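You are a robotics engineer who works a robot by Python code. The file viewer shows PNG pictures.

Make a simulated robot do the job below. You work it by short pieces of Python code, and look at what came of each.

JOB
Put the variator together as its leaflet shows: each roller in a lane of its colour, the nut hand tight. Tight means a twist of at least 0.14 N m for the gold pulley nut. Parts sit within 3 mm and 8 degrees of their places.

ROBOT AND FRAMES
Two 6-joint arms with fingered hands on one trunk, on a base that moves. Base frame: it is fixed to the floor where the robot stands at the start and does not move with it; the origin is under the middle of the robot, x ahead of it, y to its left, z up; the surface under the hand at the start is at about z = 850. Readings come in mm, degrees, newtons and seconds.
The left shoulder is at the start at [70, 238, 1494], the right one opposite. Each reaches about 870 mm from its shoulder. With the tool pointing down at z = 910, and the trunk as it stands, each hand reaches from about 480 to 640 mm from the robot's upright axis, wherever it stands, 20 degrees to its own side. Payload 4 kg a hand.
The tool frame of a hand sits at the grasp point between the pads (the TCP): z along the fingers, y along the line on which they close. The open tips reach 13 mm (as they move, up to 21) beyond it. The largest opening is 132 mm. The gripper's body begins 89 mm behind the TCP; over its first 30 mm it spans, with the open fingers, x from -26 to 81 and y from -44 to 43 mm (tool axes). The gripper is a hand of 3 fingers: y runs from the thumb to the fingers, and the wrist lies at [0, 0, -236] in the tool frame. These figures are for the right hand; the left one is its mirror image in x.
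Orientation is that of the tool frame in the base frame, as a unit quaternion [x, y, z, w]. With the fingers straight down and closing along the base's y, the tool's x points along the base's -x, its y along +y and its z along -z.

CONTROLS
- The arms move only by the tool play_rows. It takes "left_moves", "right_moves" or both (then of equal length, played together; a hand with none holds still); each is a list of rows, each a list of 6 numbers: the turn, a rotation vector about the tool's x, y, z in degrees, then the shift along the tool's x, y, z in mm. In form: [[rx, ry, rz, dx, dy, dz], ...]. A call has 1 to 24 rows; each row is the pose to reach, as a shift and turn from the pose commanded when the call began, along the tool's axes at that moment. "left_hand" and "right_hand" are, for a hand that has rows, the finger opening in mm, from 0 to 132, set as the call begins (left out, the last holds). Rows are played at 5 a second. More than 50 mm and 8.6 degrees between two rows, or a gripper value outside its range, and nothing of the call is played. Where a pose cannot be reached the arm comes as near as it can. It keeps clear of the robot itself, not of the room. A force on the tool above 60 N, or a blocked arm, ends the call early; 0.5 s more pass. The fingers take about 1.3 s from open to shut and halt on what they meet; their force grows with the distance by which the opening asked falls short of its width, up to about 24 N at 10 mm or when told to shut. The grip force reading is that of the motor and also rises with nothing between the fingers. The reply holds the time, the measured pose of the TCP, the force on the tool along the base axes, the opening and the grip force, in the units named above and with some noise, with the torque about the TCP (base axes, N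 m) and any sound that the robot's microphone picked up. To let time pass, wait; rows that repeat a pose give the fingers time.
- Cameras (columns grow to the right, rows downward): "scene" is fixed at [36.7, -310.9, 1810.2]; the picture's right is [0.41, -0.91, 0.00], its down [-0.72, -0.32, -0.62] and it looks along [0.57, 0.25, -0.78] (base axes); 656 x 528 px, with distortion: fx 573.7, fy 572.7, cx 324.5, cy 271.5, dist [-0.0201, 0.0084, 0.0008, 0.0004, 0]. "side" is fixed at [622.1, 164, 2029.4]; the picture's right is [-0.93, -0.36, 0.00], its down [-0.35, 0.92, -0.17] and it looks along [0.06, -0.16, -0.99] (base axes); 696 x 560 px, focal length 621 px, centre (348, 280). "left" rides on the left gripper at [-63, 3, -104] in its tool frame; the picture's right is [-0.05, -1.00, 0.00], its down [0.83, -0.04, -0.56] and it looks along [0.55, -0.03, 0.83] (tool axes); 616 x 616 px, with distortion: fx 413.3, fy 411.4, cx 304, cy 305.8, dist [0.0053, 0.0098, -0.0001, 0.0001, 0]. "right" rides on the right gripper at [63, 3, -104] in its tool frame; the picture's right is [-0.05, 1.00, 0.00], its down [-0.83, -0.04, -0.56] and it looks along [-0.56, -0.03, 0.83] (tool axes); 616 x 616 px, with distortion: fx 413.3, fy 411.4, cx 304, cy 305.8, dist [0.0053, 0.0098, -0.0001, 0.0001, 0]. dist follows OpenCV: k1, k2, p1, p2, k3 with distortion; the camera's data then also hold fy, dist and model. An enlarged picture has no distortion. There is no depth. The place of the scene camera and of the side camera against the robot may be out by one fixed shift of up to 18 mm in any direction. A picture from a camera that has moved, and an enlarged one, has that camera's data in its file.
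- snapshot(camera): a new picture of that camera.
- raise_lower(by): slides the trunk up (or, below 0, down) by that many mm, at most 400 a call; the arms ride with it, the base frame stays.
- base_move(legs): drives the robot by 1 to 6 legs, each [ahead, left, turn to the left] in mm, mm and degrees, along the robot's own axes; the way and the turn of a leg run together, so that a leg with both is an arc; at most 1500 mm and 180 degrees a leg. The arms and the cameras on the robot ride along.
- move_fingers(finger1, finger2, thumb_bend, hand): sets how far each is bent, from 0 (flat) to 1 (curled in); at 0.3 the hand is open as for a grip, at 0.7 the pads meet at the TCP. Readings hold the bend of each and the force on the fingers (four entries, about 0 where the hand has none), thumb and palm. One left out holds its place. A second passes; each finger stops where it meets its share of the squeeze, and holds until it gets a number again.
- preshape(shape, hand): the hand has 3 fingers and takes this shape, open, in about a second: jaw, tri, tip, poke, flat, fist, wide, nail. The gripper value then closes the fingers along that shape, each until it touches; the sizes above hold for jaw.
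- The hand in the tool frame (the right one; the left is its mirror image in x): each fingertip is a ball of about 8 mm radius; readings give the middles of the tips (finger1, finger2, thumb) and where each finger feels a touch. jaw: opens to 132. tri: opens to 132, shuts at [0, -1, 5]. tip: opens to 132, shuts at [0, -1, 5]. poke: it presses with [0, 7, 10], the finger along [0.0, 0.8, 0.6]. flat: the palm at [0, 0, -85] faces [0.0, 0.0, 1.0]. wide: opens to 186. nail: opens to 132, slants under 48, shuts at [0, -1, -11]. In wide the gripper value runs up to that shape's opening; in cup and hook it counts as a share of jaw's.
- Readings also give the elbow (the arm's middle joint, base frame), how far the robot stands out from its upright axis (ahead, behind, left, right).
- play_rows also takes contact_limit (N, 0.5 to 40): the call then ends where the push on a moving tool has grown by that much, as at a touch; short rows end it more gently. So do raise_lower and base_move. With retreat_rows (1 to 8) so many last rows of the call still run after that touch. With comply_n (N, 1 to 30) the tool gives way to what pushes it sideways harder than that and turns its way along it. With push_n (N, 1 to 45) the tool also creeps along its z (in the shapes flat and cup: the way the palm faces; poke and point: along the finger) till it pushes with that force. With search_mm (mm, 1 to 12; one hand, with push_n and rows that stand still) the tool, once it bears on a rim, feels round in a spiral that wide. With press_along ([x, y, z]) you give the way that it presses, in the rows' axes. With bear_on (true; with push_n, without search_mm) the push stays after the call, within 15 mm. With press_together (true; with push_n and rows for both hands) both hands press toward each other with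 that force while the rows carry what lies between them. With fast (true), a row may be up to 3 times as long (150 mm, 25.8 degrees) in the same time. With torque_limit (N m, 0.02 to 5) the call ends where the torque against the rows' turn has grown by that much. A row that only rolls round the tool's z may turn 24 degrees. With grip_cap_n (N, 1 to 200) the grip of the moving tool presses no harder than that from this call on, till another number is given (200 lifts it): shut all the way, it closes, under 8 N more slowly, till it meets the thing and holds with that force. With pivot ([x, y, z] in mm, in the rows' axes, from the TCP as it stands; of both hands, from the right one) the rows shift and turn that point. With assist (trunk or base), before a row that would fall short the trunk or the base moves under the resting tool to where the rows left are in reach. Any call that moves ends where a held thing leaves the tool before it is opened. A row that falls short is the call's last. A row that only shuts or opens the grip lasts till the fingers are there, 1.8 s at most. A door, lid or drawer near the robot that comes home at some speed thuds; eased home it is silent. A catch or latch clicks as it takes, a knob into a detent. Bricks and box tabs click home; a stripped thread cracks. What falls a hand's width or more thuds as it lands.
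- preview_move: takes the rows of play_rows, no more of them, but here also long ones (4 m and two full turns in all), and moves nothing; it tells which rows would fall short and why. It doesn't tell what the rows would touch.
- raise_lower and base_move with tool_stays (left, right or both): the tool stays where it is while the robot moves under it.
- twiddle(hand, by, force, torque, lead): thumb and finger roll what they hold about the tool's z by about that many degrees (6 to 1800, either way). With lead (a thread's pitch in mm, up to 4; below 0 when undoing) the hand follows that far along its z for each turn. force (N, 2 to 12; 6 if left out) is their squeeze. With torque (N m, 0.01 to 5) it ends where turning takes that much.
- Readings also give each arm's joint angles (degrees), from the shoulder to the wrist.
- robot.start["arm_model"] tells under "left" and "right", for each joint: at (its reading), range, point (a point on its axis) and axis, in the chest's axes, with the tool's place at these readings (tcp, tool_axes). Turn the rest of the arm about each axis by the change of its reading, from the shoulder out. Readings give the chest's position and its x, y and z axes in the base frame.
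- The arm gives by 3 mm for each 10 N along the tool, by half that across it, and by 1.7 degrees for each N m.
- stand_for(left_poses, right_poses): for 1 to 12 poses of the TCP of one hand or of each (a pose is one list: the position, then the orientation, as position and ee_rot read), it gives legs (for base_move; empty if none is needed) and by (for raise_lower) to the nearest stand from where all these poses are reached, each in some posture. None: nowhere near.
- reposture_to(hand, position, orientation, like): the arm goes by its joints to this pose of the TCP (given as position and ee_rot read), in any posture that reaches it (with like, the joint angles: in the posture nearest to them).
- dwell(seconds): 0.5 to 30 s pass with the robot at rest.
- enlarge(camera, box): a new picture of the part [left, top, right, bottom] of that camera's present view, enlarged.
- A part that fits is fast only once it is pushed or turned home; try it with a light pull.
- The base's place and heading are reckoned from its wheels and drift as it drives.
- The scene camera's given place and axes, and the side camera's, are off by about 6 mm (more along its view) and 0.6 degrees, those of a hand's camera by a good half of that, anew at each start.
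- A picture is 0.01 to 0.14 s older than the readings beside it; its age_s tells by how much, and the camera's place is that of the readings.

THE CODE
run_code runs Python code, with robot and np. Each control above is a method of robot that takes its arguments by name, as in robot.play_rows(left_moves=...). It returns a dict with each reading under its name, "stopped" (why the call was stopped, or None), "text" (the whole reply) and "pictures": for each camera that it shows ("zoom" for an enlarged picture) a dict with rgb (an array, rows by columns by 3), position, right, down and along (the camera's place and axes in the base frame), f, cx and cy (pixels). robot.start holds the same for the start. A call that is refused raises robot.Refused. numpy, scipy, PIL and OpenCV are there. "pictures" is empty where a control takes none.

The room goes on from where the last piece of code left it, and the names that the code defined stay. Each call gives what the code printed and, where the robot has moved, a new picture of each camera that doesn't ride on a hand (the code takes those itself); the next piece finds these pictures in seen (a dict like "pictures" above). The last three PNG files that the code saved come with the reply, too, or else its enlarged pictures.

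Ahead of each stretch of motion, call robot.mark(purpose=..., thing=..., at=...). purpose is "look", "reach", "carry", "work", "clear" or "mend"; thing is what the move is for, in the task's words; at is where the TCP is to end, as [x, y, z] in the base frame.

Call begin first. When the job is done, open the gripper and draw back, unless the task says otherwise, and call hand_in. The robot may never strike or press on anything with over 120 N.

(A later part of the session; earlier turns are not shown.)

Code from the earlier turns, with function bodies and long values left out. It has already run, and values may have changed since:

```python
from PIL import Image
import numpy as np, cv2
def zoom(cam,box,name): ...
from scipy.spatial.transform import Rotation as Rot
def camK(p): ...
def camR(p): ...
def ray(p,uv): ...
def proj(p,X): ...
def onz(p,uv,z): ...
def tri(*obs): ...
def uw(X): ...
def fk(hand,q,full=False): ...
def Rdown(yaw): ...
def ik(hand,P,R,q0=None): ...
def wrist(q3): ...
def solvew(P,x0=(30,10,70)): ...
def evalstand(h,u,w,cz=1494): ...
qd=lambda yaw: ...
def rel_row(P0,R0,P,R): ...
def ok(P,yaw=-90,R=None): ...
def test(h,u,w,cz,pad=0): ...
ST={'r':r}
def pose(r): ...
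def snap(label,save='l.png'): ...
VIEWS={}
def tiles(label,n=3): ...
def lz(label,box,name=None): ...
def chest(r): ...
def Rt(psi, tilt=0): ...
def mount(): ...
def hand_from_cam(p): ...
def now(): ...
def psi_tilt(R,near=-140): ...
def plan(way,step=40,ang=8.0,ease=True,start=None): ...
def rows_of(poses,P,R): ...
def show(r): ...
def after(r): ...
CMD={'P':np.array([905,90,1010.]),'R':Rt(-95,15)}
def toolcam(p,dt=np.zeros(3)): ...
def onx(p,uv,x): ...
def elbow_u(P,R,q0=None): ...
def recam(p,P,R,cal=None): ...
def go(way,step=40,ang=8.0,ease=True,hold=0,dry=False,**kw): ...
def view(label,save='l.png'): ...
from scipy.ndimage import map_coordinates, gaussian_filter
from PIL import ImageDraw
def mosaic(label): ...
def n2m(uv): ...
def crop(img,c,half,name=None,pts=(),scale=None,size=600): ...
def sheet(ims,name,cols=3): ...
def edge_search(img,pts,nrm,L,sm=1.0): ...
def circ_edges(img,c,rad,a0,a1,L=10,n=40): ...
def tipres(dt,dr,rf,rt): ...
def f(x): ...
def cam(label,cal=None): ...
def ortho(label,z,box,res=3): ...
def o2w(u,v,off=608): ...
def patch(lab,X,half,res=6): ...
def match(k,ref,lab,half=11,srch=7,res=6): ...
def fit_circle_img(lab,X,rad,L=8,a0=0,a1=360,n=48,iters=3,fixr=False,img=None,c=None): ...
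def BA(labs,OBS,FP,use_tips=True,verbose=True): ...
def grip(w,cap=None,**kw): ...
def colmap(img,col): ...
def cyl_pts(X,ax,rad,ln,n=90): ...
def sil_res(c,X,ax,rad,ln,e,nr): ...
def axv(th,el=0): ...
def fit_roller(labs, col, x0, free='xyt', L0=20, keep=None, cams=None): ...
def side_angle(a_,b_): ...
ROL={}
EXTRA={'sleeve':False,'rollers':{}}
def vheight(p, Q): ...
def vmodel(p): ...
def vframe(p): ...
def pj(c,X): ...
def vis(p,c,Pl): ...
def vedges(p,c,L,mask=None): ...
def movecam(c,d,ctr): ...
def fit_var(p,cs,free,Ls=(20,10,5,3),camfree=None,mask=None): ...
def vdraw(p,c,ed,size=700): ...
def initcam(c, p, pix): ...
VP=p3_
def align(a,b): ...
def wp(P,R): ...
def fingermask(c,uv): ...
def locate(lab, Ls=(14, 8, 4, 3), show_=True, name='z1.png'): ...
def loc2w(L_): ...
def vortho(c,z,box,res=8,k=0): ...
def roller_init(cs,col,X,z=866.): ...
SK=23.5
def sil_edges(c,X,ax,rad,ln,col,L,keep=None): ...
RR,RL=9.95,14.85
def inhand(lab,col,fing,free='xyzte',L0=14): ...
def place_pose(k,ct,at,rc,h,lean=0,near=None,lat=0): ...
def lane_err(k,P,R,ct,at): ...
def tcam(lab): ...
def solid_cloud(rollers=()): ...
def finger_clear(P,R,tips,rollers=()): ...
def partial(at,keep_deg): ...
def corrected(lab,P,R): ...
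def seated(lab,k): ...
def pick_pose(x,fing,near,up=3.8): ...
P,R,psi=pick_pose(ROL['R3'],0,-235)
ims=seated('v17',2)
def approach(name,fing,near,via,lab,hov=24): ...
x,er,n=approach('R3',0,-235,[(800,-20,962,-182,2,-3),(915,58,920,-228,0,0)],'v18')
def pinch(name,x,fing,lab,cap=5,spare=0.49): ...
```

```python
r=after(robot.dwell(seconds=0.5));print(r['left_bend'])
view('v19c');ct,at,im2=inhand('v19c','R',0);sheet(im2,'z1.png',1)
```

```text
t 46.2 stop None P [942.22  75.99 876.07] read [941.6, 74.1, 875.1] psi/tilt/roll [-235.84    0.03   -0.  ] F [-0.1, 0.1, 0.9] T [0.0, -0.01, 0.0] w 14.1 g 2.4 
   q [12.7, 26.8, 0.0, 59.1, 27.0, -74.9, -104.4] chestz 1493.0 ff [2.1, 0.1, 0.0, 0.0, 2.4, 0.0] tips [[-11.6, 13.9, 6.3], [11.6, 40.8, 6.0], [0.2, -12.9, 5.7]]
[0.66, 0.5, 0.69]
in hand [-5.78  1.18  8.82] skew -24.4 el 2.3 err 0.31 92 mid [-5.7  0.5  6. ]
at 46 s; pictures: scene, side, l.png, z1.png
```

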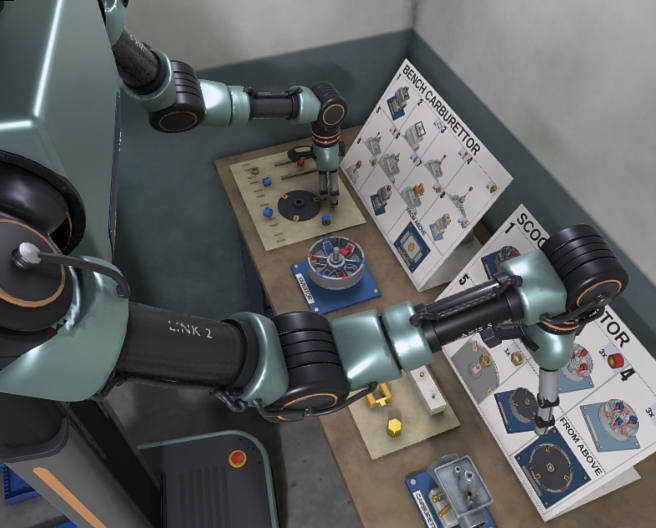

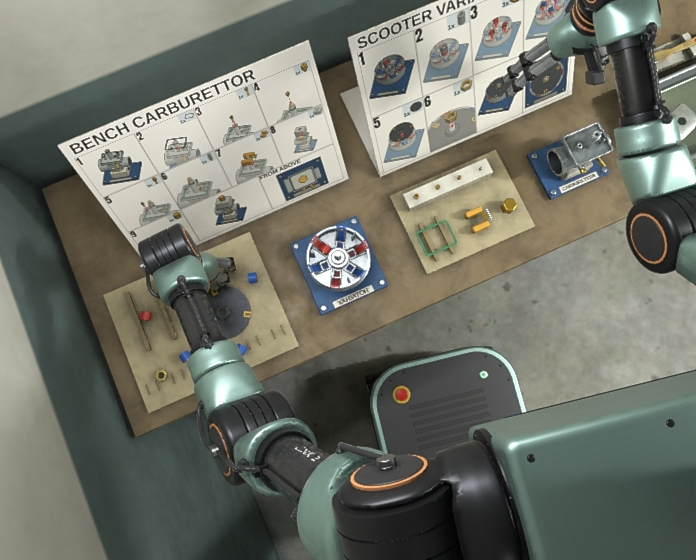

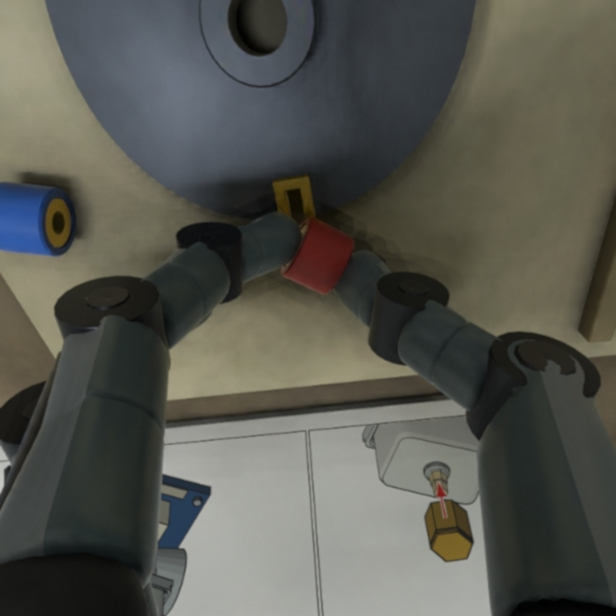

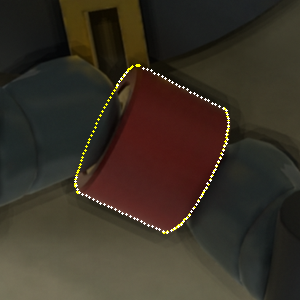

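```python
def wpn(P,R,near):
    ps,tl,ro=psi_tilt(R,near);return (*P,ps,tl,ro)
def carry_plan(k,ct,at,lean,near,h=44,sg=None):
    Pp,Rp=place_pose(k,ct,partial(at,3),29,h,lean,near=sg);Pq,Rq=place_pose(k,ct,partial(at,3),29,17,lean,near=sg)
    print(np.array(wpn(Pp,Rp,near)),finger_clear(Pq,Rq,ST['r']['left_fingertips'],SEAT));return wpn(Pp,Rp,near),wpn(Pq,Rq,near)
SEAT={2:(29.1,-.2)}
hv,fin=carry_plan(0,ct,at,6,-292)
x,y,z=CMD['P'];ps=ST['psi']
w_=[(x,y-1,z+24,ps,0,0),(840,15,962,-260,0,0),(735,-48,984,hv[3]+4,hv[4]*.7,hv[5]*.7),(hv[0]+3,hv[1]+1,hv[2]+14,*hv[3:]),hv]
if go(w_+[fin],dry=True):
    robot.mark(purpose='carry',thing='red roller',at=[float(v) for v in fin[:3]])
    r=go(w_,step=32);view('v20')
    P,R=locate('v20');ct,at,im=inhand('v20','R',0);sheet(im,'z2.png',1);lane_err(0,P,R,ct,at)
```

```text
[ 701.91  -69.68  958.94 -290.66   -5.47   -2.47] [{np.str_('wall'): 1.1}, {np.str_('rim'): 3.2}, {np.str_('wall'): 1.4, np.str_('rib'): 1.3}]
11 every row is in reach
t 49.8 stop None P [703.06 -71.2  958.48] read [703.4, -71.2, 959.0] psi/tilt/roll [-290.72   -5.19   -2.38] F [0.2, -0.1, -0.6] T [-0.01, 0.0, -0.01] w 14.0 g 2.3 
   q [2.0, -4.8, 0.0, 97.0, 0.9, -97.8, -145.1] chestz 1494.3 ff [2.4, 0.0, 0.0, 0.0, 2.3, 0.0] tips [[-11.6, 13.9, 6.3], [11.2, 43.5, 5.1], [-0.1, -12.0, 3.7]]
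    ["left joints allow a turn about the tool's z of: [20.0, -310.0]"]
locate v20 fit-cmd [-0.17 -0.14  0.56] [ 0.21 -0.14 -0.19] err 0.32 278
in hand [-5.13  1.38  9.3 ] skew -25.9 el 5.7 err 0.4 68 mid [-5.85  0.95  5.  ]
roller in lane 0 : r 29.87 lat 0.09 h 44.16 yaw -1.3 el 5.8
tips in lane [[28.8, -14.0, 47.1], [61.3, -31.7, 51.6], [28.5, 14.4, 49.6]]
at 50 s; pictures: scene, side, l.png, z1.png, z2.png
```

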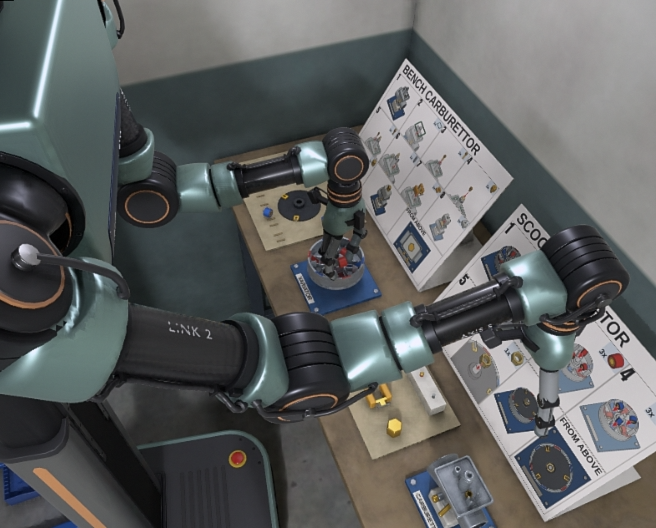

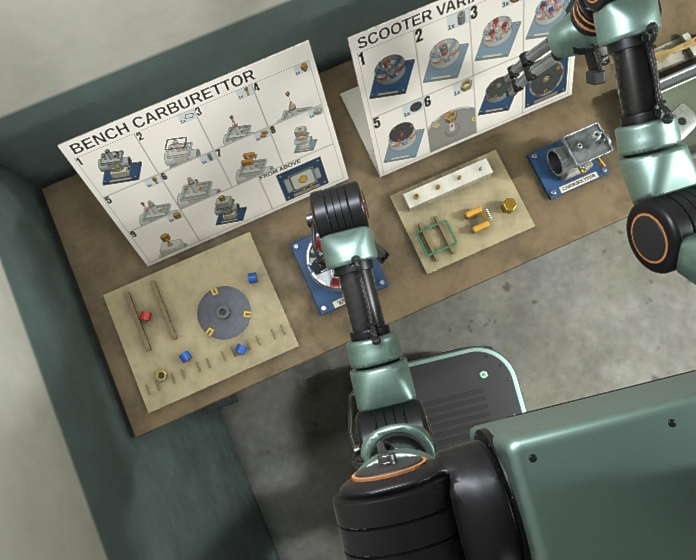

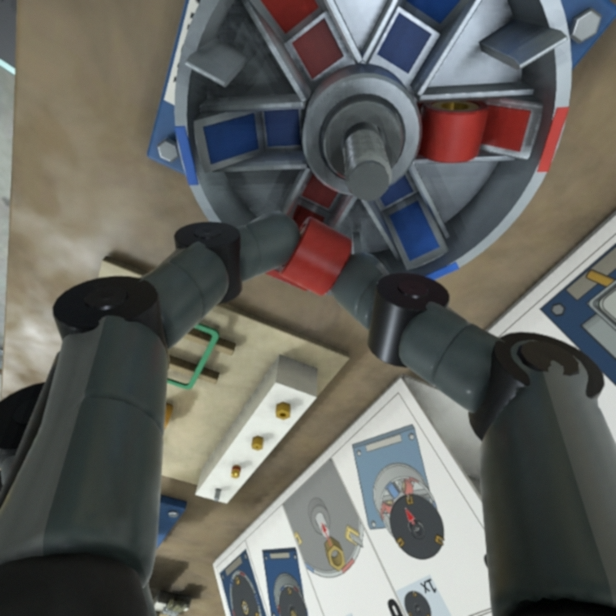

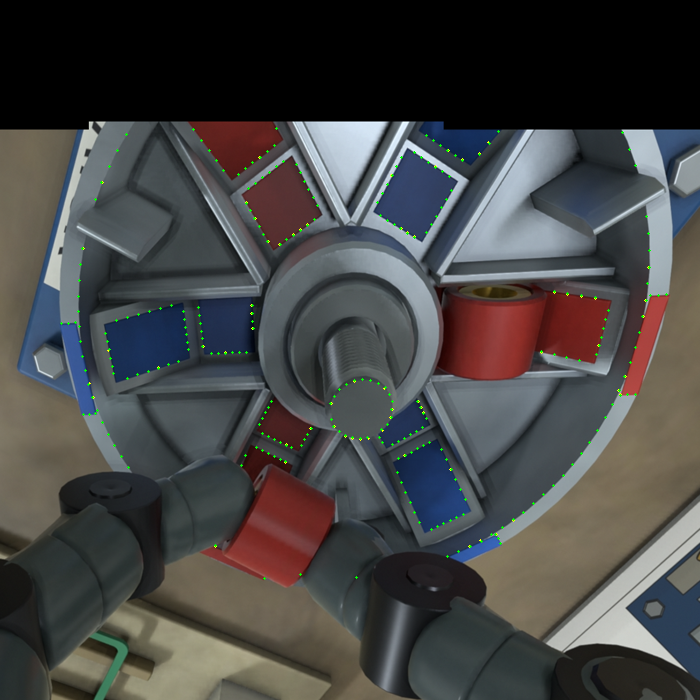

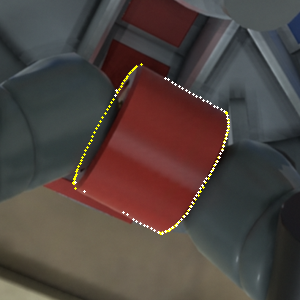

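```python
def sil_edges(c,X,ax,rad,ln,col,L,keep=None):
    uv=pj(c,cyl_pts(X,ax,rad,ln))
    hull=cv2.convexHull(uv.astype(np.float32))[:,0].astype(float);hull=np.vstack([hull,hull[:1]])
    s=np.r_[0,np.cumsum(np.linalg.norm(np.diff(hull,axis=0),axis=1))];t=np.linspace(0,s[-1],160,endpoint=False)
    I=lambda t:np.c_[np.interp(t%s[-1],s,hull[:,0]),np.interp(t%s[-1],s,hull[:,1])]
    pts=I(t);tg=I(t+1.5)-I(t-1.5);nr=np.c_[tg[:,1],-tg[:,0]];nr/=np.linalg.norm(nr,axis=1)[:,None]
    if ((pts-pts.mean(0))*nr).sum()<0: nr=-nr
    ts=np.arange(-L,L+.01,.5);prof=0
    for o in(-1.5,0,1.5):
        Q=pts[:,None]+nr[:,None]*ts[None,:,None]+o*np.c_[-nr[:,1],nr[:,0]][:,None]
        prof=prof+np.stack([map_coordinates(c['rgb'][...,k],[Q[...,1],Q[...,0]],order=1,output=np.float32) for k in range(3)],-1)/3
    cm=(prof[...,0]-prof[...,1]) if col=='R' else (prof[...,2]-prof[...,0])
    g=-gaussian_filter(cm,(0,1.6),order=(0,1));k=np.arange(len(g))
    pk=np.zeros_like(g,bool);pk[:,1:-1]=(g[:,1:-1]>=g[:,:-2])&(g[:,1:-1]>g[:,2:])&(g[:,1:-1]>np.maximum(.8,.3*g.max(1))[:,None])
    i=np.clip(len(ts)-1-pk[:,::-1].argmax(1),1,len(ts)-2);good=pk.any(1);a_,b_,c_=g[k,i-1],g[k,i],g[k,i+1]
    e=pts+nr*(ts[i]+.5*np.clip(.5*(a_-c_)/np.minimum(a_-2*b_+c_,-1e-6),-1,1))[:,None]
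    if keep is not None: good&=keep(e)
    return e[good],nr[good]
def rdraw(lab,ct,at,size=700):
    V=VIEWS[lab];P,R=V.get('fit',V['cmd']);c=cam(lab);X=P+R@ct;A=R@at;pts=cyl_pts(X,A,RR,RL,120)
    im=crop((np.clip((c['rgb']/255.)**.6,0,1)*255).astype(np.uint8),pj(c,X[None])[0],140,pts=[(pj(c,pts[120:240]),'yellow'),(pj(c,pts[360:]),'cyan')],size=size);return im
ct0,at0=ct,at
ct,at,im=inhand('v20','R',0);lane_err(0,P,R,ct,at)
sheet([rdraw('v20',ct0,at0),rdraw('v20',ct,at)],'z1.png',2)
```

```text
in hand [-4.42  1.15 10.76] skew -25.5 el 5.5 err 0.62 125 mid [-5.85  0.95  5.  ]
roller in lane 0 : r 30.57 lat 0.59 h 42.77 yaw -1.0 el 5.5
tips in lane [[28.8, -14.0, 47.1], [61.3, -31.7, 51.6], [28.5, 14.4, 49.6]]
at 50 s; pictures: z1.png
```

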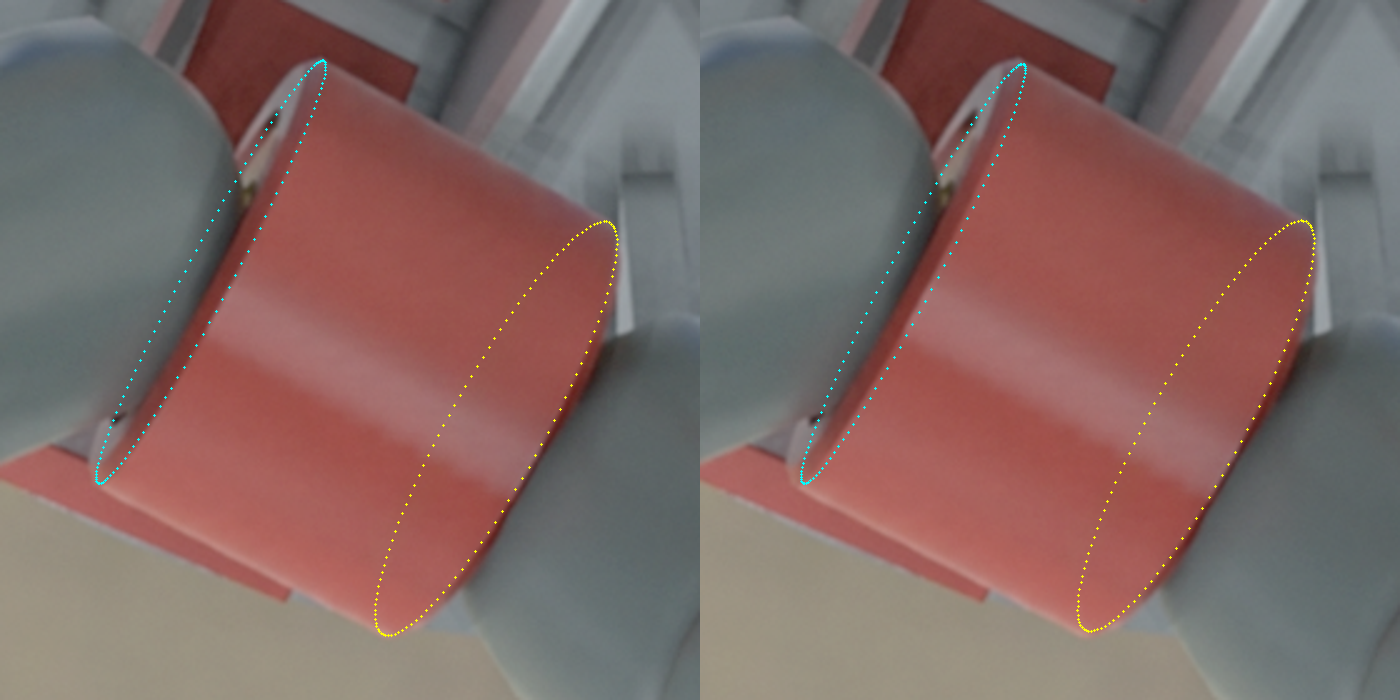

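```python
def inhand(lab,col,fing,zt=None,L0=14):
    V=VIEWS[lab];P,R=V.get('fit',V['cmd']);tp=np.array(V['r']['left_fingertips']);a=tp[fing]-tp[2];a[2]=0;a/=np.linalg.norm(a)
    ct=(tp[fing]+tp[2])/2;ct[2]=9. if zt is None else zt
    tcm=tcam(lab);flip=np.diag([-1.,1,-1]);tcm2=dict(tcm);tcm2['position']=flip@tcm['position'];tcm2['right'],tcm2['down'],tcm2['along']=camR(tcm)@flip
    aw=flip@a;x0=[*(flip@ct),np.degrees(np.arctan2(aw[1],aw[0])),RR,RL,0]
    x,er,n,im=fit_roller(None,col,x0,'xyt',L0=L0,cams=[tcm2])
    x,er,n,im=fit_roller(None,col,x,'xyzte' if zt is None else 'xyte',L0=8,cams=[tcm2])
    c_=flip@x[:3];ax=flip@axv(x[3],x[6]);ax*=np.sign(ax[1])
    print('in hand',c_,'skew',round(np.degrees(np.arctan2(ax[0],ax[1])),1),'el',round(np.degrees(np.arcsin(ax[2])),1),'err',round(er,2),n,'mid',(tp[fing]+tp[2])/2)
    return c_,ax,im
ct,at,im=inhand('v20','R',0,zt=9.0)
def lower1(k,lab0,lab,ct,at,lean,fing,sg=None,rc=29):
    Pa,Ra=corrected(lab0,*place_pose(k,ct,partial(at,3),rc,36,lean,near=sg));Pb,Rb=corrected(lab0,*place_pose(k,ct,partial(at,3),rc,23.5,lean,near=sg))
    r=go([wp(Pa,Ra),wp(Pb,Rb)],step=8,ang=4);view(lab)
    P,R=locate(lab,show_=False);ct,at,im=inhand(lab,'RB'[k%2],fing,zt=ct[2]);rdraw(lab,ct,at).save('z1.png');lane_err(k,P,R,ct,at)
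    return ct,at
ct,at=lower1(0,'v20','v21',ct,at,6,0)
```

```text
in hand [-5.29  1.37  9.  ] skew -25.8 el 6.3 err 0.84 121 mid [-5.85  0.95  5.  ]
t 51.1 stop None P [704.04 -70.26 938.02] read [704.4, -70.9, 938.1] psi/tilt/roll [-289.67   -4.17   -5.39] F [0.0, -0.5, 0.2] T [-0.02, 0.03, -0.01] w 14.0 g 2.3 
   q [4.3, -3.4, 0.0, 90.5, 3.3, -96.6, -143.5] chestz 1494.3 ff [2.3, 0.1, 0.1, 0.0, 2.3, 0.1] tips [[-11.6, 13.9, 6.3], [11.2, 43.5, 5.1], [-0.1, -12.0, 3.7]]
    ["left joints allow a turn about the tool's z of: [20.0, -310.0]"]
locate v21 fit-cmd [ 0.22 -0.37  0.4 ] [-0.02 -0.08 -0.23] err 0.44 273
in hand [-5.3   1.58  9.  ] skew -26.7 el 4.8 err 0.52 116 mid [-5.85  0.95  5.  ]
roller in lane 0 : r 28.97 lat 0.30 h 23.34 yaw -1.2 el 1.7
tips in lane [[28.2, -13.4, 26.8], [61.0, -30.3, 32.5], [27.4, 15.1, 27.7]]
at 51 s; pictures: scene, side, l.png, z1.png
```

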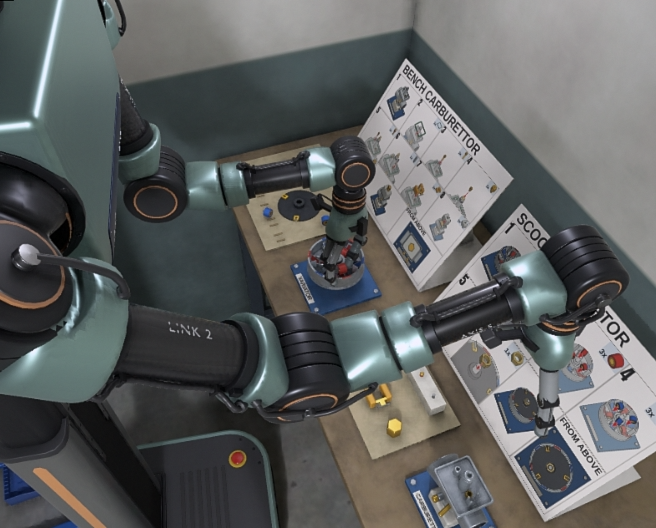

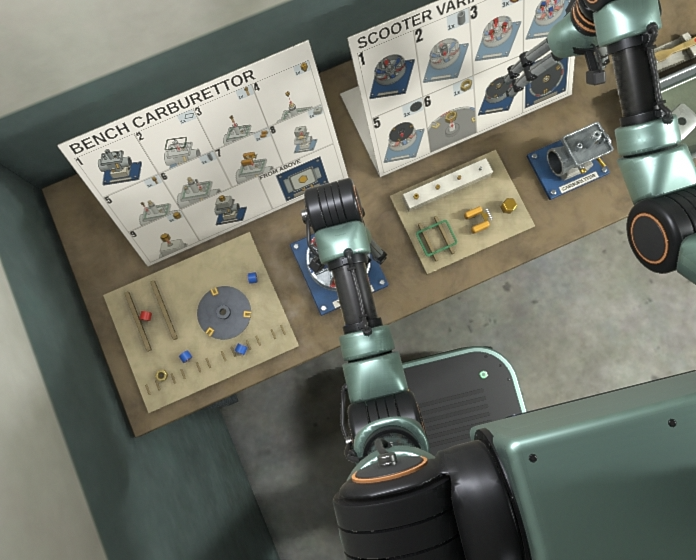

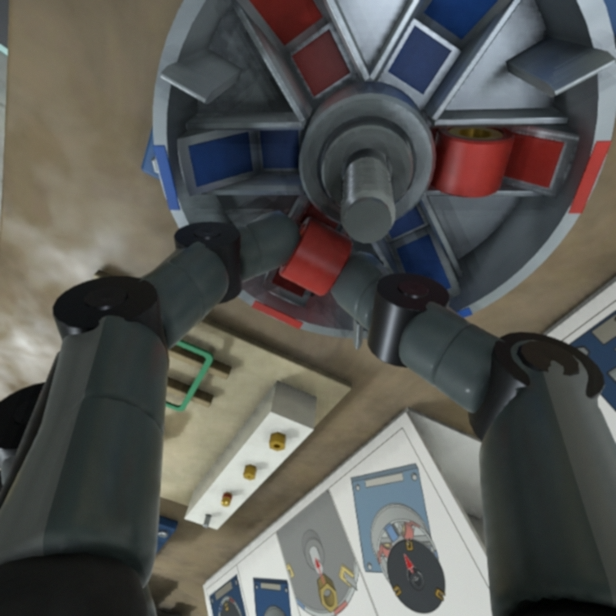

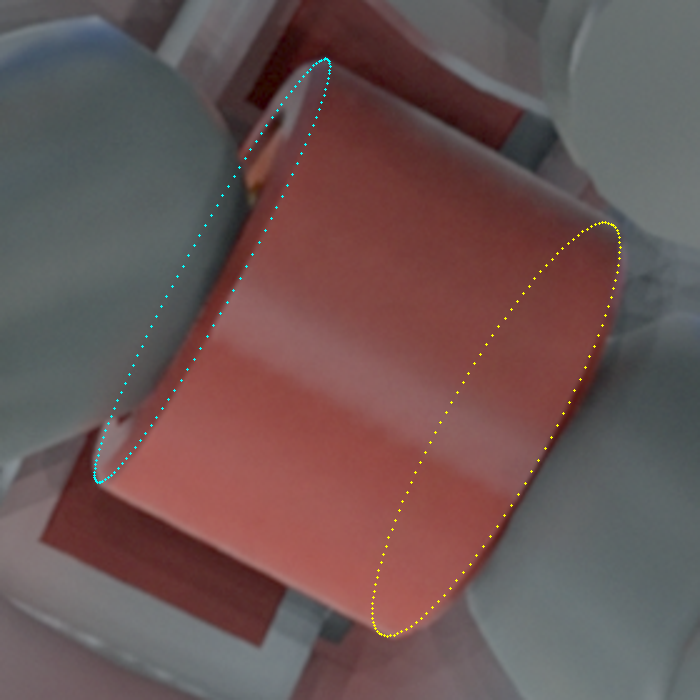

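```python
def lower2(k,lab0,lab,ct,at,fing,rc=29.3,h=17,df=.03,dth=.015,lat=0):
    an=VP['ph']+60*k;X=axv(an);Y=axv(an+90);P,R=VIEWS[lab0]['fit'];C=P+R@ct
    d=np.array([VP['x'],VP['y'],VP['z']+h])+rc*X+lat*Y-C;print('step',d)
    r=go([wp(CMD['P']+d*[1,1,.35],CMD['R']),wp(CMD['P']+d,CMD['R'])],step=4.5,ease=False,contact_limit=3)
    view(lab);P,R=locate(lab,show_=False);lane_err(k,P,R,ct,at);print(r['left_bend']);rdraw(lab,ct,at).save('z1.png')
    C=P+R@ct-[VP['x'],VP['y'],VP['z']]
    ff=r['left_finger forces']
    if C[2]<h+1.8 and abs(C@Y)<1.3 and not r['stopped']:
        robot.mark(purpose='clear',thing=['red roller','blue roller'][k%2],at=[float(v) for v in CMD['P']+[0,0,30]])
        b=r['left_bend'];r=after(robot.move_fingers(hand='left',thumb_bend=b[2]-dth,**{['finger1','finger2'][fing]:b[fing]-df}));print(r['left_bend'])
        view(lab+'r');return True
    return False
lower2(0,'v21','v22',ct,at,0)
```

```text
step [-0.44 -0.02 -6.34]
t 51.9 stop None P [702.03 -69.77 932.48] read [701.7, -71.3, 932.8] psi/tilt/roll [-290.12   -4.13   -5.53] F [-0.7, -0.5, 0.5] T [-0.01, -0.01, 0.0] w 14.0 g 2.3 
   q [4.2, -3.6, 0.0, 89.6, 3.1, -95.7, -144.1] chestz 1494.3 ff [2.3, 0.0, 0.0, 0.0, 2.3, 0.0] tips [[-11.6, 13.9, 6.3], [11.2, 43.5, 5.1], [-0.1, -12.0, 3.7]]
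    ["left joints allow a turn about the tool's z of: [20.0, -310.0]"]
locate v22 fit-cmd [-0.84 -0.17  1.05] [ 0.01  0.01 -0.37] err 0.4 265
roller in lane 0 : r 29.88 lat -0.87 h 17.65 yaw -1.8 el 1.6
tips in lane [[28.9, -14.5, 21.1], [61.6, -31.7, 26.9], [28.4, 13.9, 22.0]]
[0.66, 0.49, 0.68]
t 52.9 stop None P [701.88 -69.61 932.49] read [701.5, -71.1, 932.8] psi/tilt/roll [-290.09   -4.13   -5.52] F [0.2, 1.0, 0.3] T [0.02, -0.01, -0.02] w 21.8 g 0.1 
   q [4.2, -3.6, 0.0, 89.6, 3.1, -95.7, -144.1] chestz 1494.3 ff [0.1, 0.0, 0.0, 0.0, 0.0, 0.0] tips [[-11.5, 18.8, 6.2], [11.2, 43.5, 5.1], [-0.2, -14.3, 4.2]]
[0.63, 0.49, 0.65]
at 53 s; pictures: scene, side, z1.png, l.png
```

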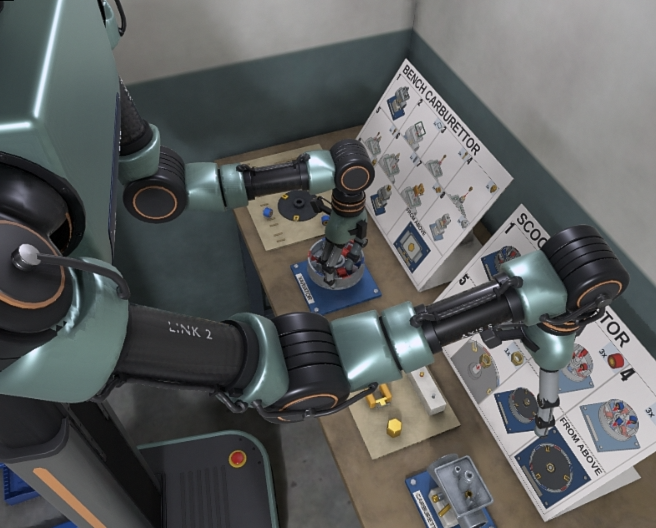

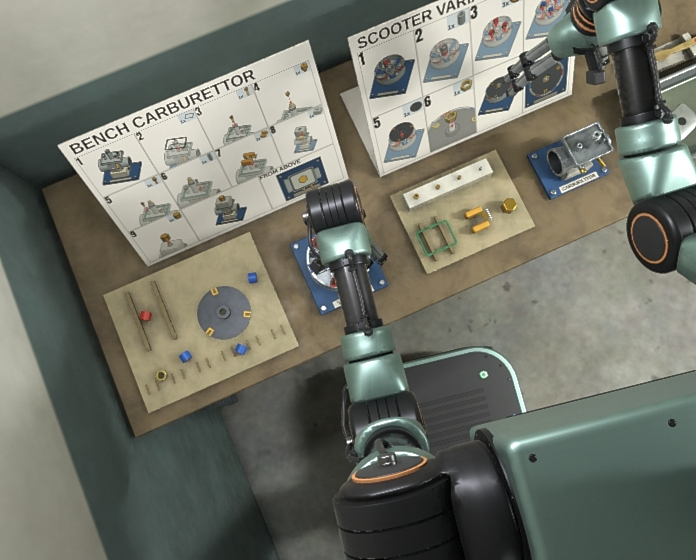

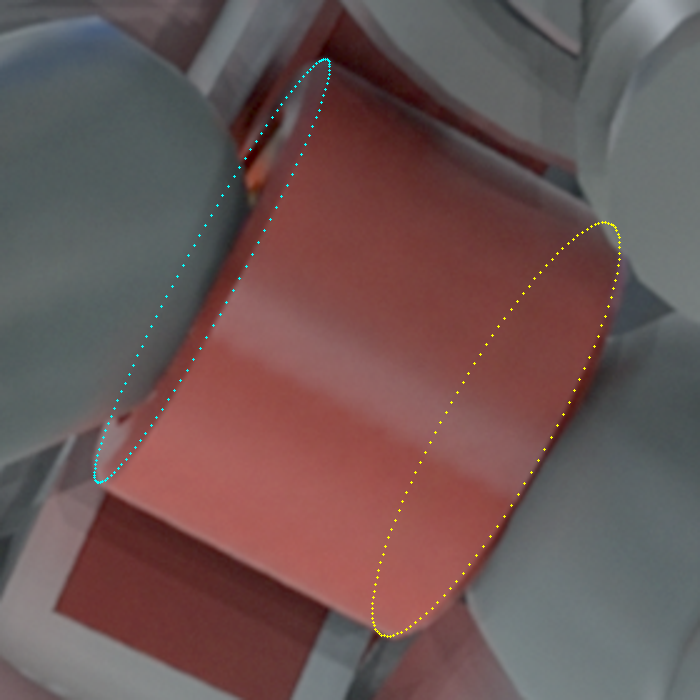

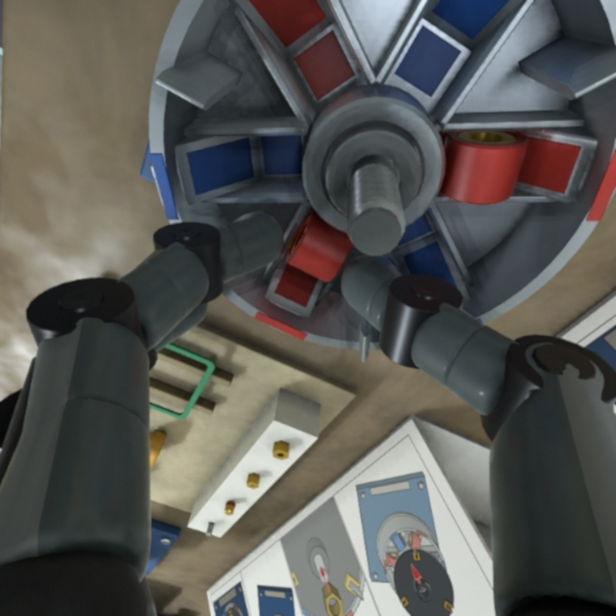

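```python
def gortho(lab,z,box,res=7):
    im=Image.fromarray(ortho(lab,z,box,res));d=ImageDraw.Draw(im)
    for gx in range(int(np.ceil(box[0]/10))*10,int(box[2]),10):
        for gy in range(int(np.ceil(box[1]/10))*10,int(box[3]),10):
            u,v=(gx-box[0])*res,(box[3]-gy)*res;d.ellipse([u-1,v-1,u+1,v+1],fill='yellow')
    return im
box=[980,130,1070,230]
sheet([gortho(l,862,box,5) for l in ['v9','v10','v8','v2']],'z1.png',4)
box=[940,100,1050,210]
sheet([gortho(l,862,box,4) for l in ['v0','v1','v2','v9']],'z2.png',4)
ROL['R1']=ROL['R1n'];P,R,psi=pick_pose(ROL['R1'],0,-145,up=5);print(P,psi)
go([(705,-68,980,-288,-3,-3),(850,60,965,-220,0,0),(*P[:2],905,psi,0,0),(*P,psi,0,0)],dry=True);print(elbow_u(P,R,[20,35,0,30,36,-61,-24]))
```

```text
[1026.03  179.96  876.7 ] -144.11514475067713
22 every row is in reach
(array([ 21.95,  36.73,   0.  ,  32.68,  37.79, -64.95, -32.56]), np.float64(0.0), array([ 726.25,  352.52, 1268.02]), array([ 852.77,  598.22, 1113.03]))
at 53 s; pictures: scene, side, z1.png, z2.png
```

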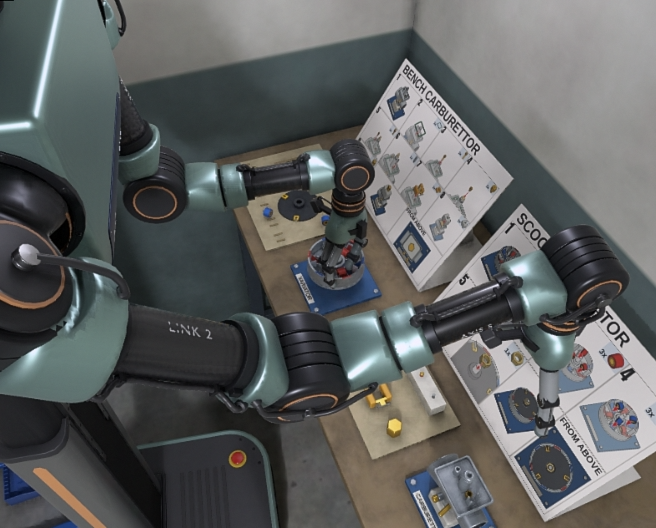

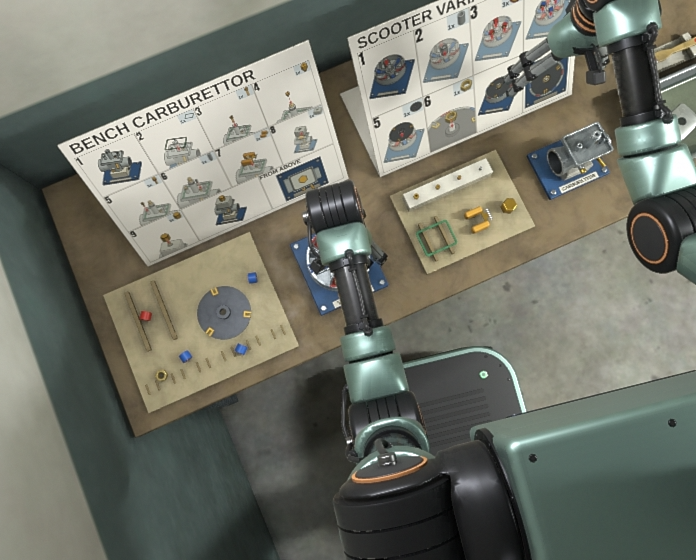

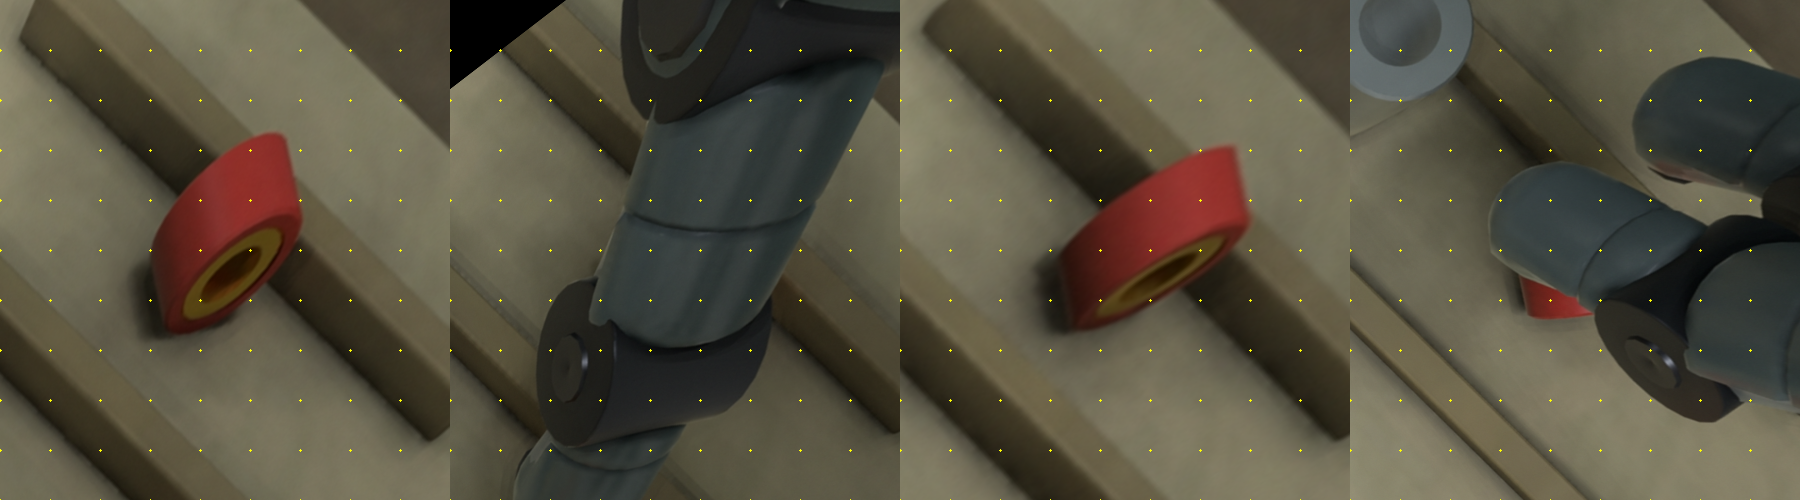

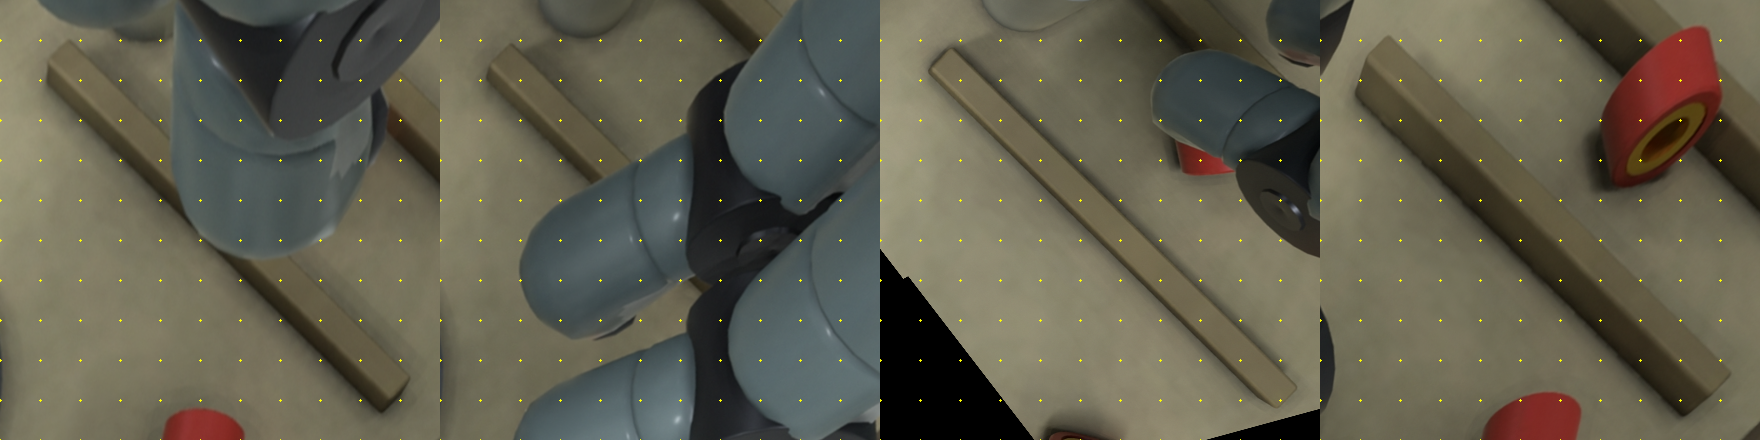

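```python
PK={'lean':0,'up':3.8}
def pick_pose(x,fing,near,up=None):
    up=PK['up'] if up is None else up
    psi=x[3]-90+(SK if fing==0 else -SK);psi=(psi-near+90)%180-90+near
    s=-1 if fing==0 else 1;a=np.array([s*np.sin(np.radians(SK)),np.cos(np.radians(SK)),0])
    R=Rt(psi)@Rot.from_rotvec(a*np.radians(PK['lean'])*(-s)).as_matrix();off=np.array([6*s,-0.5,5.7+up])
    return x[:3]-R@off,R,psi
def approach(name,fing,near,via,lab,hov=24):
    P,R,psi=pick_pose(ROL[name],fing,near)
    robot.mark(purpose='reach',thing='red roller' if name[0]=='R' else 'blue roller',at=[float(v) for v in P])
    w_=list(via)+[wpn(P+[0,0,hov],R,psi)]
    assert go(w_+[wpn(P,R,psi)],dry=True)
    r=go(w_,step=34,left_hand=32);view(lab)
    x,er,n,im=fit_roller([lab],name[0],ROL[name],'xyt',L0=22);print(name,x,'moved',x[:4]-ROL[name][:4],er,n);sheet(im,'z1.png',1)
    return x,er,n
def pinch(name,x,fing,lab,cap=5,spare=0.49):
    ROL[name]=x;P,R,psi=pick_pose(x,fing,ST['psi'])
    r=go([wpn(P,R,psi)],step=12,grip_cap_n=cap)
    view(lab+'a',None);x1,er,n,im=fit_roller([lab+'a'],name[0],x,'xyt',L0=18);ctool=CMD['R'].T@(x1[:3]-CMD['P']);print('in tool',ctool,er,n)
    if abs(ctool[0]-(-6 if fing==0 else 6))>2.2 or abs(ctool[1]+.5)>3.5 or r['stopped']: sheet(im,'z1.png',1);print('not gripping');return None
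    kw={'finger1':0.70,'finger2':spare} if fing==0 else {'finger2':0.70,'finger1':spare}
    r=robot.move_fingers(hand='left',thumb_bend=0.68,**kw)
    if min(r['left_finger forces'][fing],r['left_finger forces'][4])<1.2: r=robot.dwell(seconds=0.7)
    after(r);print(r['left_bend'])
    view(lab+'b');ct,at,im2=inhand(lab+'b',name[0],fing);sheet(im+im2,'z1.png',2);return ct,at
PK.update(lean=8,up=4.5)
P,R,psi=pick_pose(ROL['R1'],0,-145);print(np.array(wpn(P,R,psi)),(np.array([[-12,24,5.5],[12,24,5.5],[0,-24,4.5],[12,43,5.5]])@R.T+P))
r=go([wp(CMD['P']+[0,0,42],CMD['R'])],step=16,ease=False)
EXTRA['rollers']={2:1,0:1};view('v23',None);locate('v23',show_=False);im=seated('v23',0)+seated('v23',2);sheet(im,'z2.png',2)
x,er,n=approach('R1',0,-145,[(745,-38,980,-272,-3,-4),(900,75,955,-200,-4,-3),(1005,163,917,-150,-7,-3)],'v24')
```

```text
[1024.59  179.65  876.89 -144.32   -7.34   -3.18] [[1029.7   153.34  871.25]
 [1048.93  167.36  874.31]
 [1011.23  199.25  871.11]
 [1060.    151.95  875.37]]
t 53.9 stop None P [701.32 -71.11 973.6 ] read [703.7, -70.6, 974.0] psi/tilt/roll [-290.68   -4.15   -5.52] F [-0.5, 0.7, 0.0] T [-0.01, 0.0, 0.01] w 21.9 g 0.1 
   q [4.6, -4.1, 0.0, 96.7, 2.6, -103.2, -144.2] chestz 1494.3 ff [0.1, 0.1, 0.1, 0.0, 0.0, 0.1] tips [[-12.0, 20.1, 5.2], [11.2, 43.5, 5.1], [-0.2, -14.3, 4.2]]
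    ["left joints allow a turn about the tool's z of: [20.0, -310.0]"]
locate v23 fit-cmd [-1.05 -0.91  0.71] [ 0.01 -0.03 -0.38] err 0.3 293
lane 0 r 29.3 lat -0.2 yaw -1.5 err 0.93 n 125
lane 2 r 29.1 lat -0.1 yaw -1.9 err 0.60 n 144
21 every row is in reach
t 58.5 stop None P [1025.08  180.06  901.01] read [1026.0, 178.3, 899.7] psi/tilt/roll [-144.64   -7.12   -3.34] F [-0.2, -0.7, -1.2] T [-0.04, 0.02, 0.01] w 31.3 g 0.0 
   q [6.7, 39.8, 0.0, 58.3, 35.7, -66.8, -17.6] chestz 1494.2 ff [0.0, 0.1, 0.0, 0.1, 0.1, 0.0] tips [[-12.1, 23.7, 4.7], [11.2, 23.9, 5.4], [0.1, -24.7, 4.0]]
    ["left joints allow a turn about the tool's z of: [150.0, -190.0]"]
R1 [1021.64  176.69  866.    101.53    9.9    15.      0.  ] moved [ 0.76 -0.16  0.   -0.85] 0.5701879654594453 160
at 59 s; pictures: scene, side, z2.png, l.png, z1.png
```

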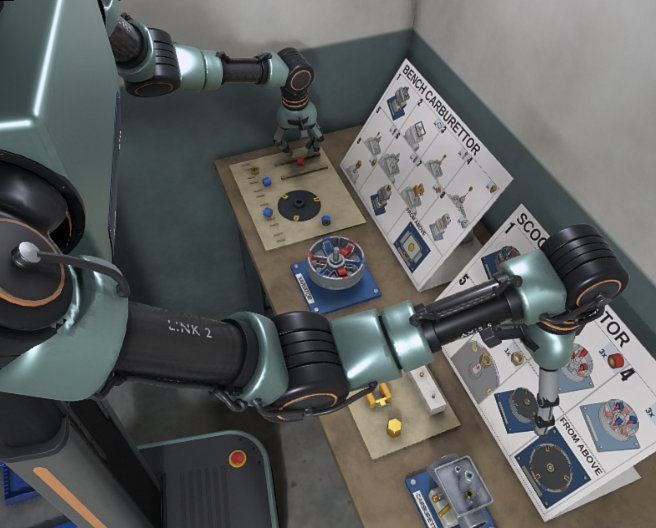

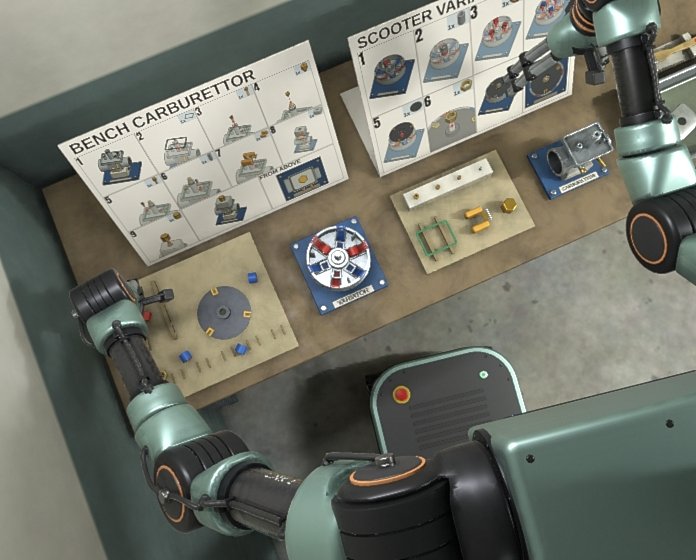

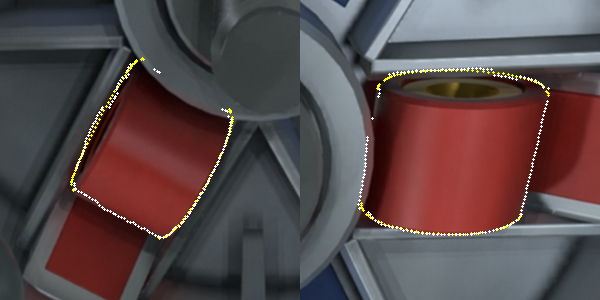

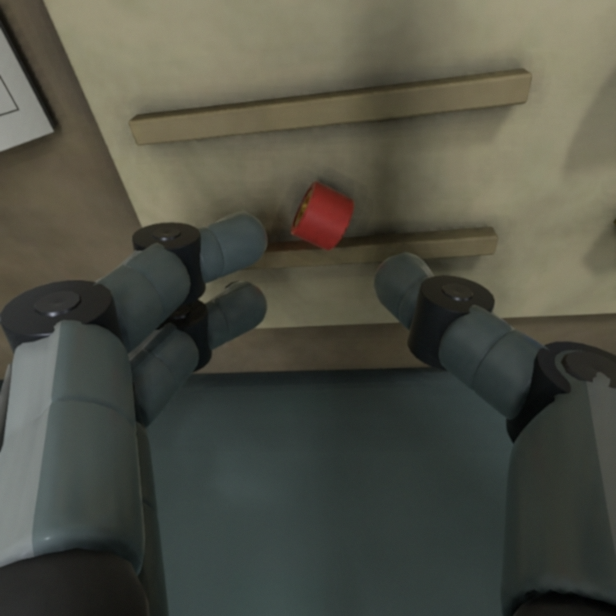

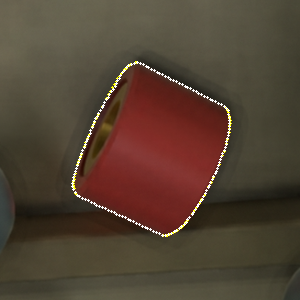

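```python
SEAT={2:(29.1,-.1),0:(29.3,-.2)}
g=pinch('R1',x,0,'v25')
```

```text
t 59.7 stop None P [1026.94  178.54  878.65] read [1026.8, 178.1, 879.7] psi/tilt/roll [-145.71   -7.46   -3.17] F [-0.2, 0.3, 6.0] T [0.1, 0.07, -0.03] w 31.4 g 0.0 
   q [10.1, 37.2, 0.0, 51.1, 33.4, -63.1, -21.6] chestz 1493.6 ff [0.1, 0.1, 0.0, 0.0, 4.8, 0.0] tips [[-12.1, 23.7, 4.7], [11.2, 23.9, 5.4], [-0.3, -25.3, 4.1]]
    ["left joints allow a turn about the tool's z of: [150.0, -190.0]"]
in tool [-7.77 -0.69  9.96] 1.012662371875905 160
t 61.7 stop None P [1026.22  180.06  879.63] read [1026.7, 178.3, 879.5] psi/tilt/roll [-145.68   -7.53   -3.07] F [0.6, 1.0, 5.7] T [0.16, 0.1, 0.03] w 22.7 g 2.6 
   q [10.1, 37.2, 0.0, 51.1, 33.2, -63.3, -21.6] chestz 1493.5 ff [0.0, 0.0, 0.0, 0.0, 5.3, 0.0] tips [[-12.1, 11.1, 6.0], [11.4, 40.2, 5.2], [-0.3, -25.3, 4.1]]
[0.68, 0.51, 0.6]
in hand [-5.6  -5.86 11.29] skew -25.1 el -0.0 err 0.22 131 mid [-6.2  -7.1   5.05]
at 62 s; pictures: scene, side, l.png, z1.png
```

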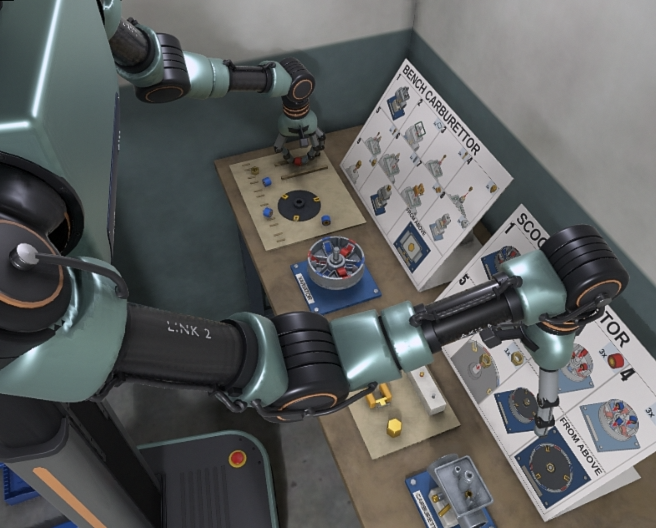

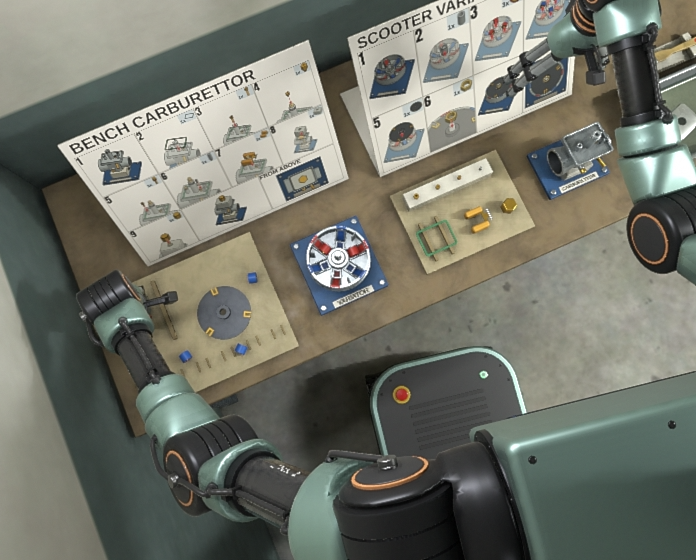

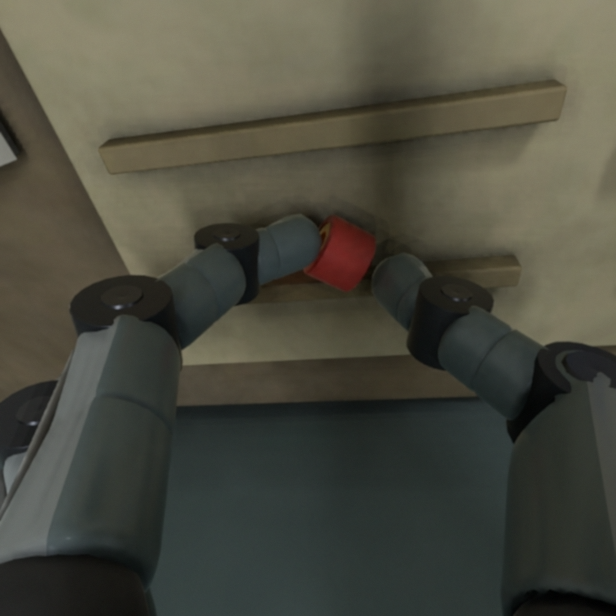

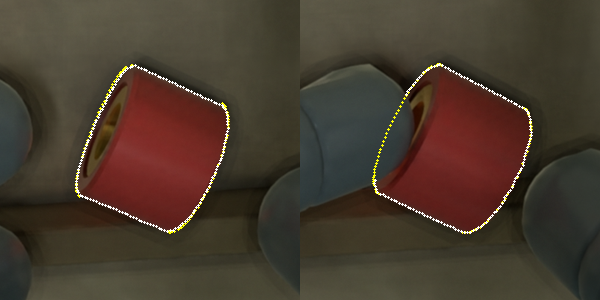

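```python
V=VIEWS['v25b'];Pc,Rc=V['cmd']
# true hand height from the roller resting on the mat
ct,at=g;dz=866-(Pc+Rc@ct)[2];print('dz',dz)
V['fit']=(Pc+[0,0,dz],Rc)
print('tips',uw((np.array(V['r']['left_fingertips'])@Rc.T+V['fit'][0])[2]),'roller',uw(V['fit'][0]+Rc@ct))
for a_,b_,n_ in [((497,249),(521,281),'far end'),((494,229),(517,258),'near end')]:
    print(n_,uw(onz(cam('v24'),n2m(a_),863)),uw(onz(cam('v25b'),n2m(b_),863)))
box=[985,170,1045,230]
sheet([gortho(l,864,box,8) for l in ['v9','v24','v25b']],'z1.png',3)
```

```text
dz 1.320101035095604
tips [856.76 573.62 872.73] roller [848.86 592.32 866.  ]
far end [868.09 534.25 863.  ] [867.1 534.4 863. ]
near end [859.37 536.78 863.  ] [857.74 537.37 863.  ]
at 62 s; pictures: z1.png
```

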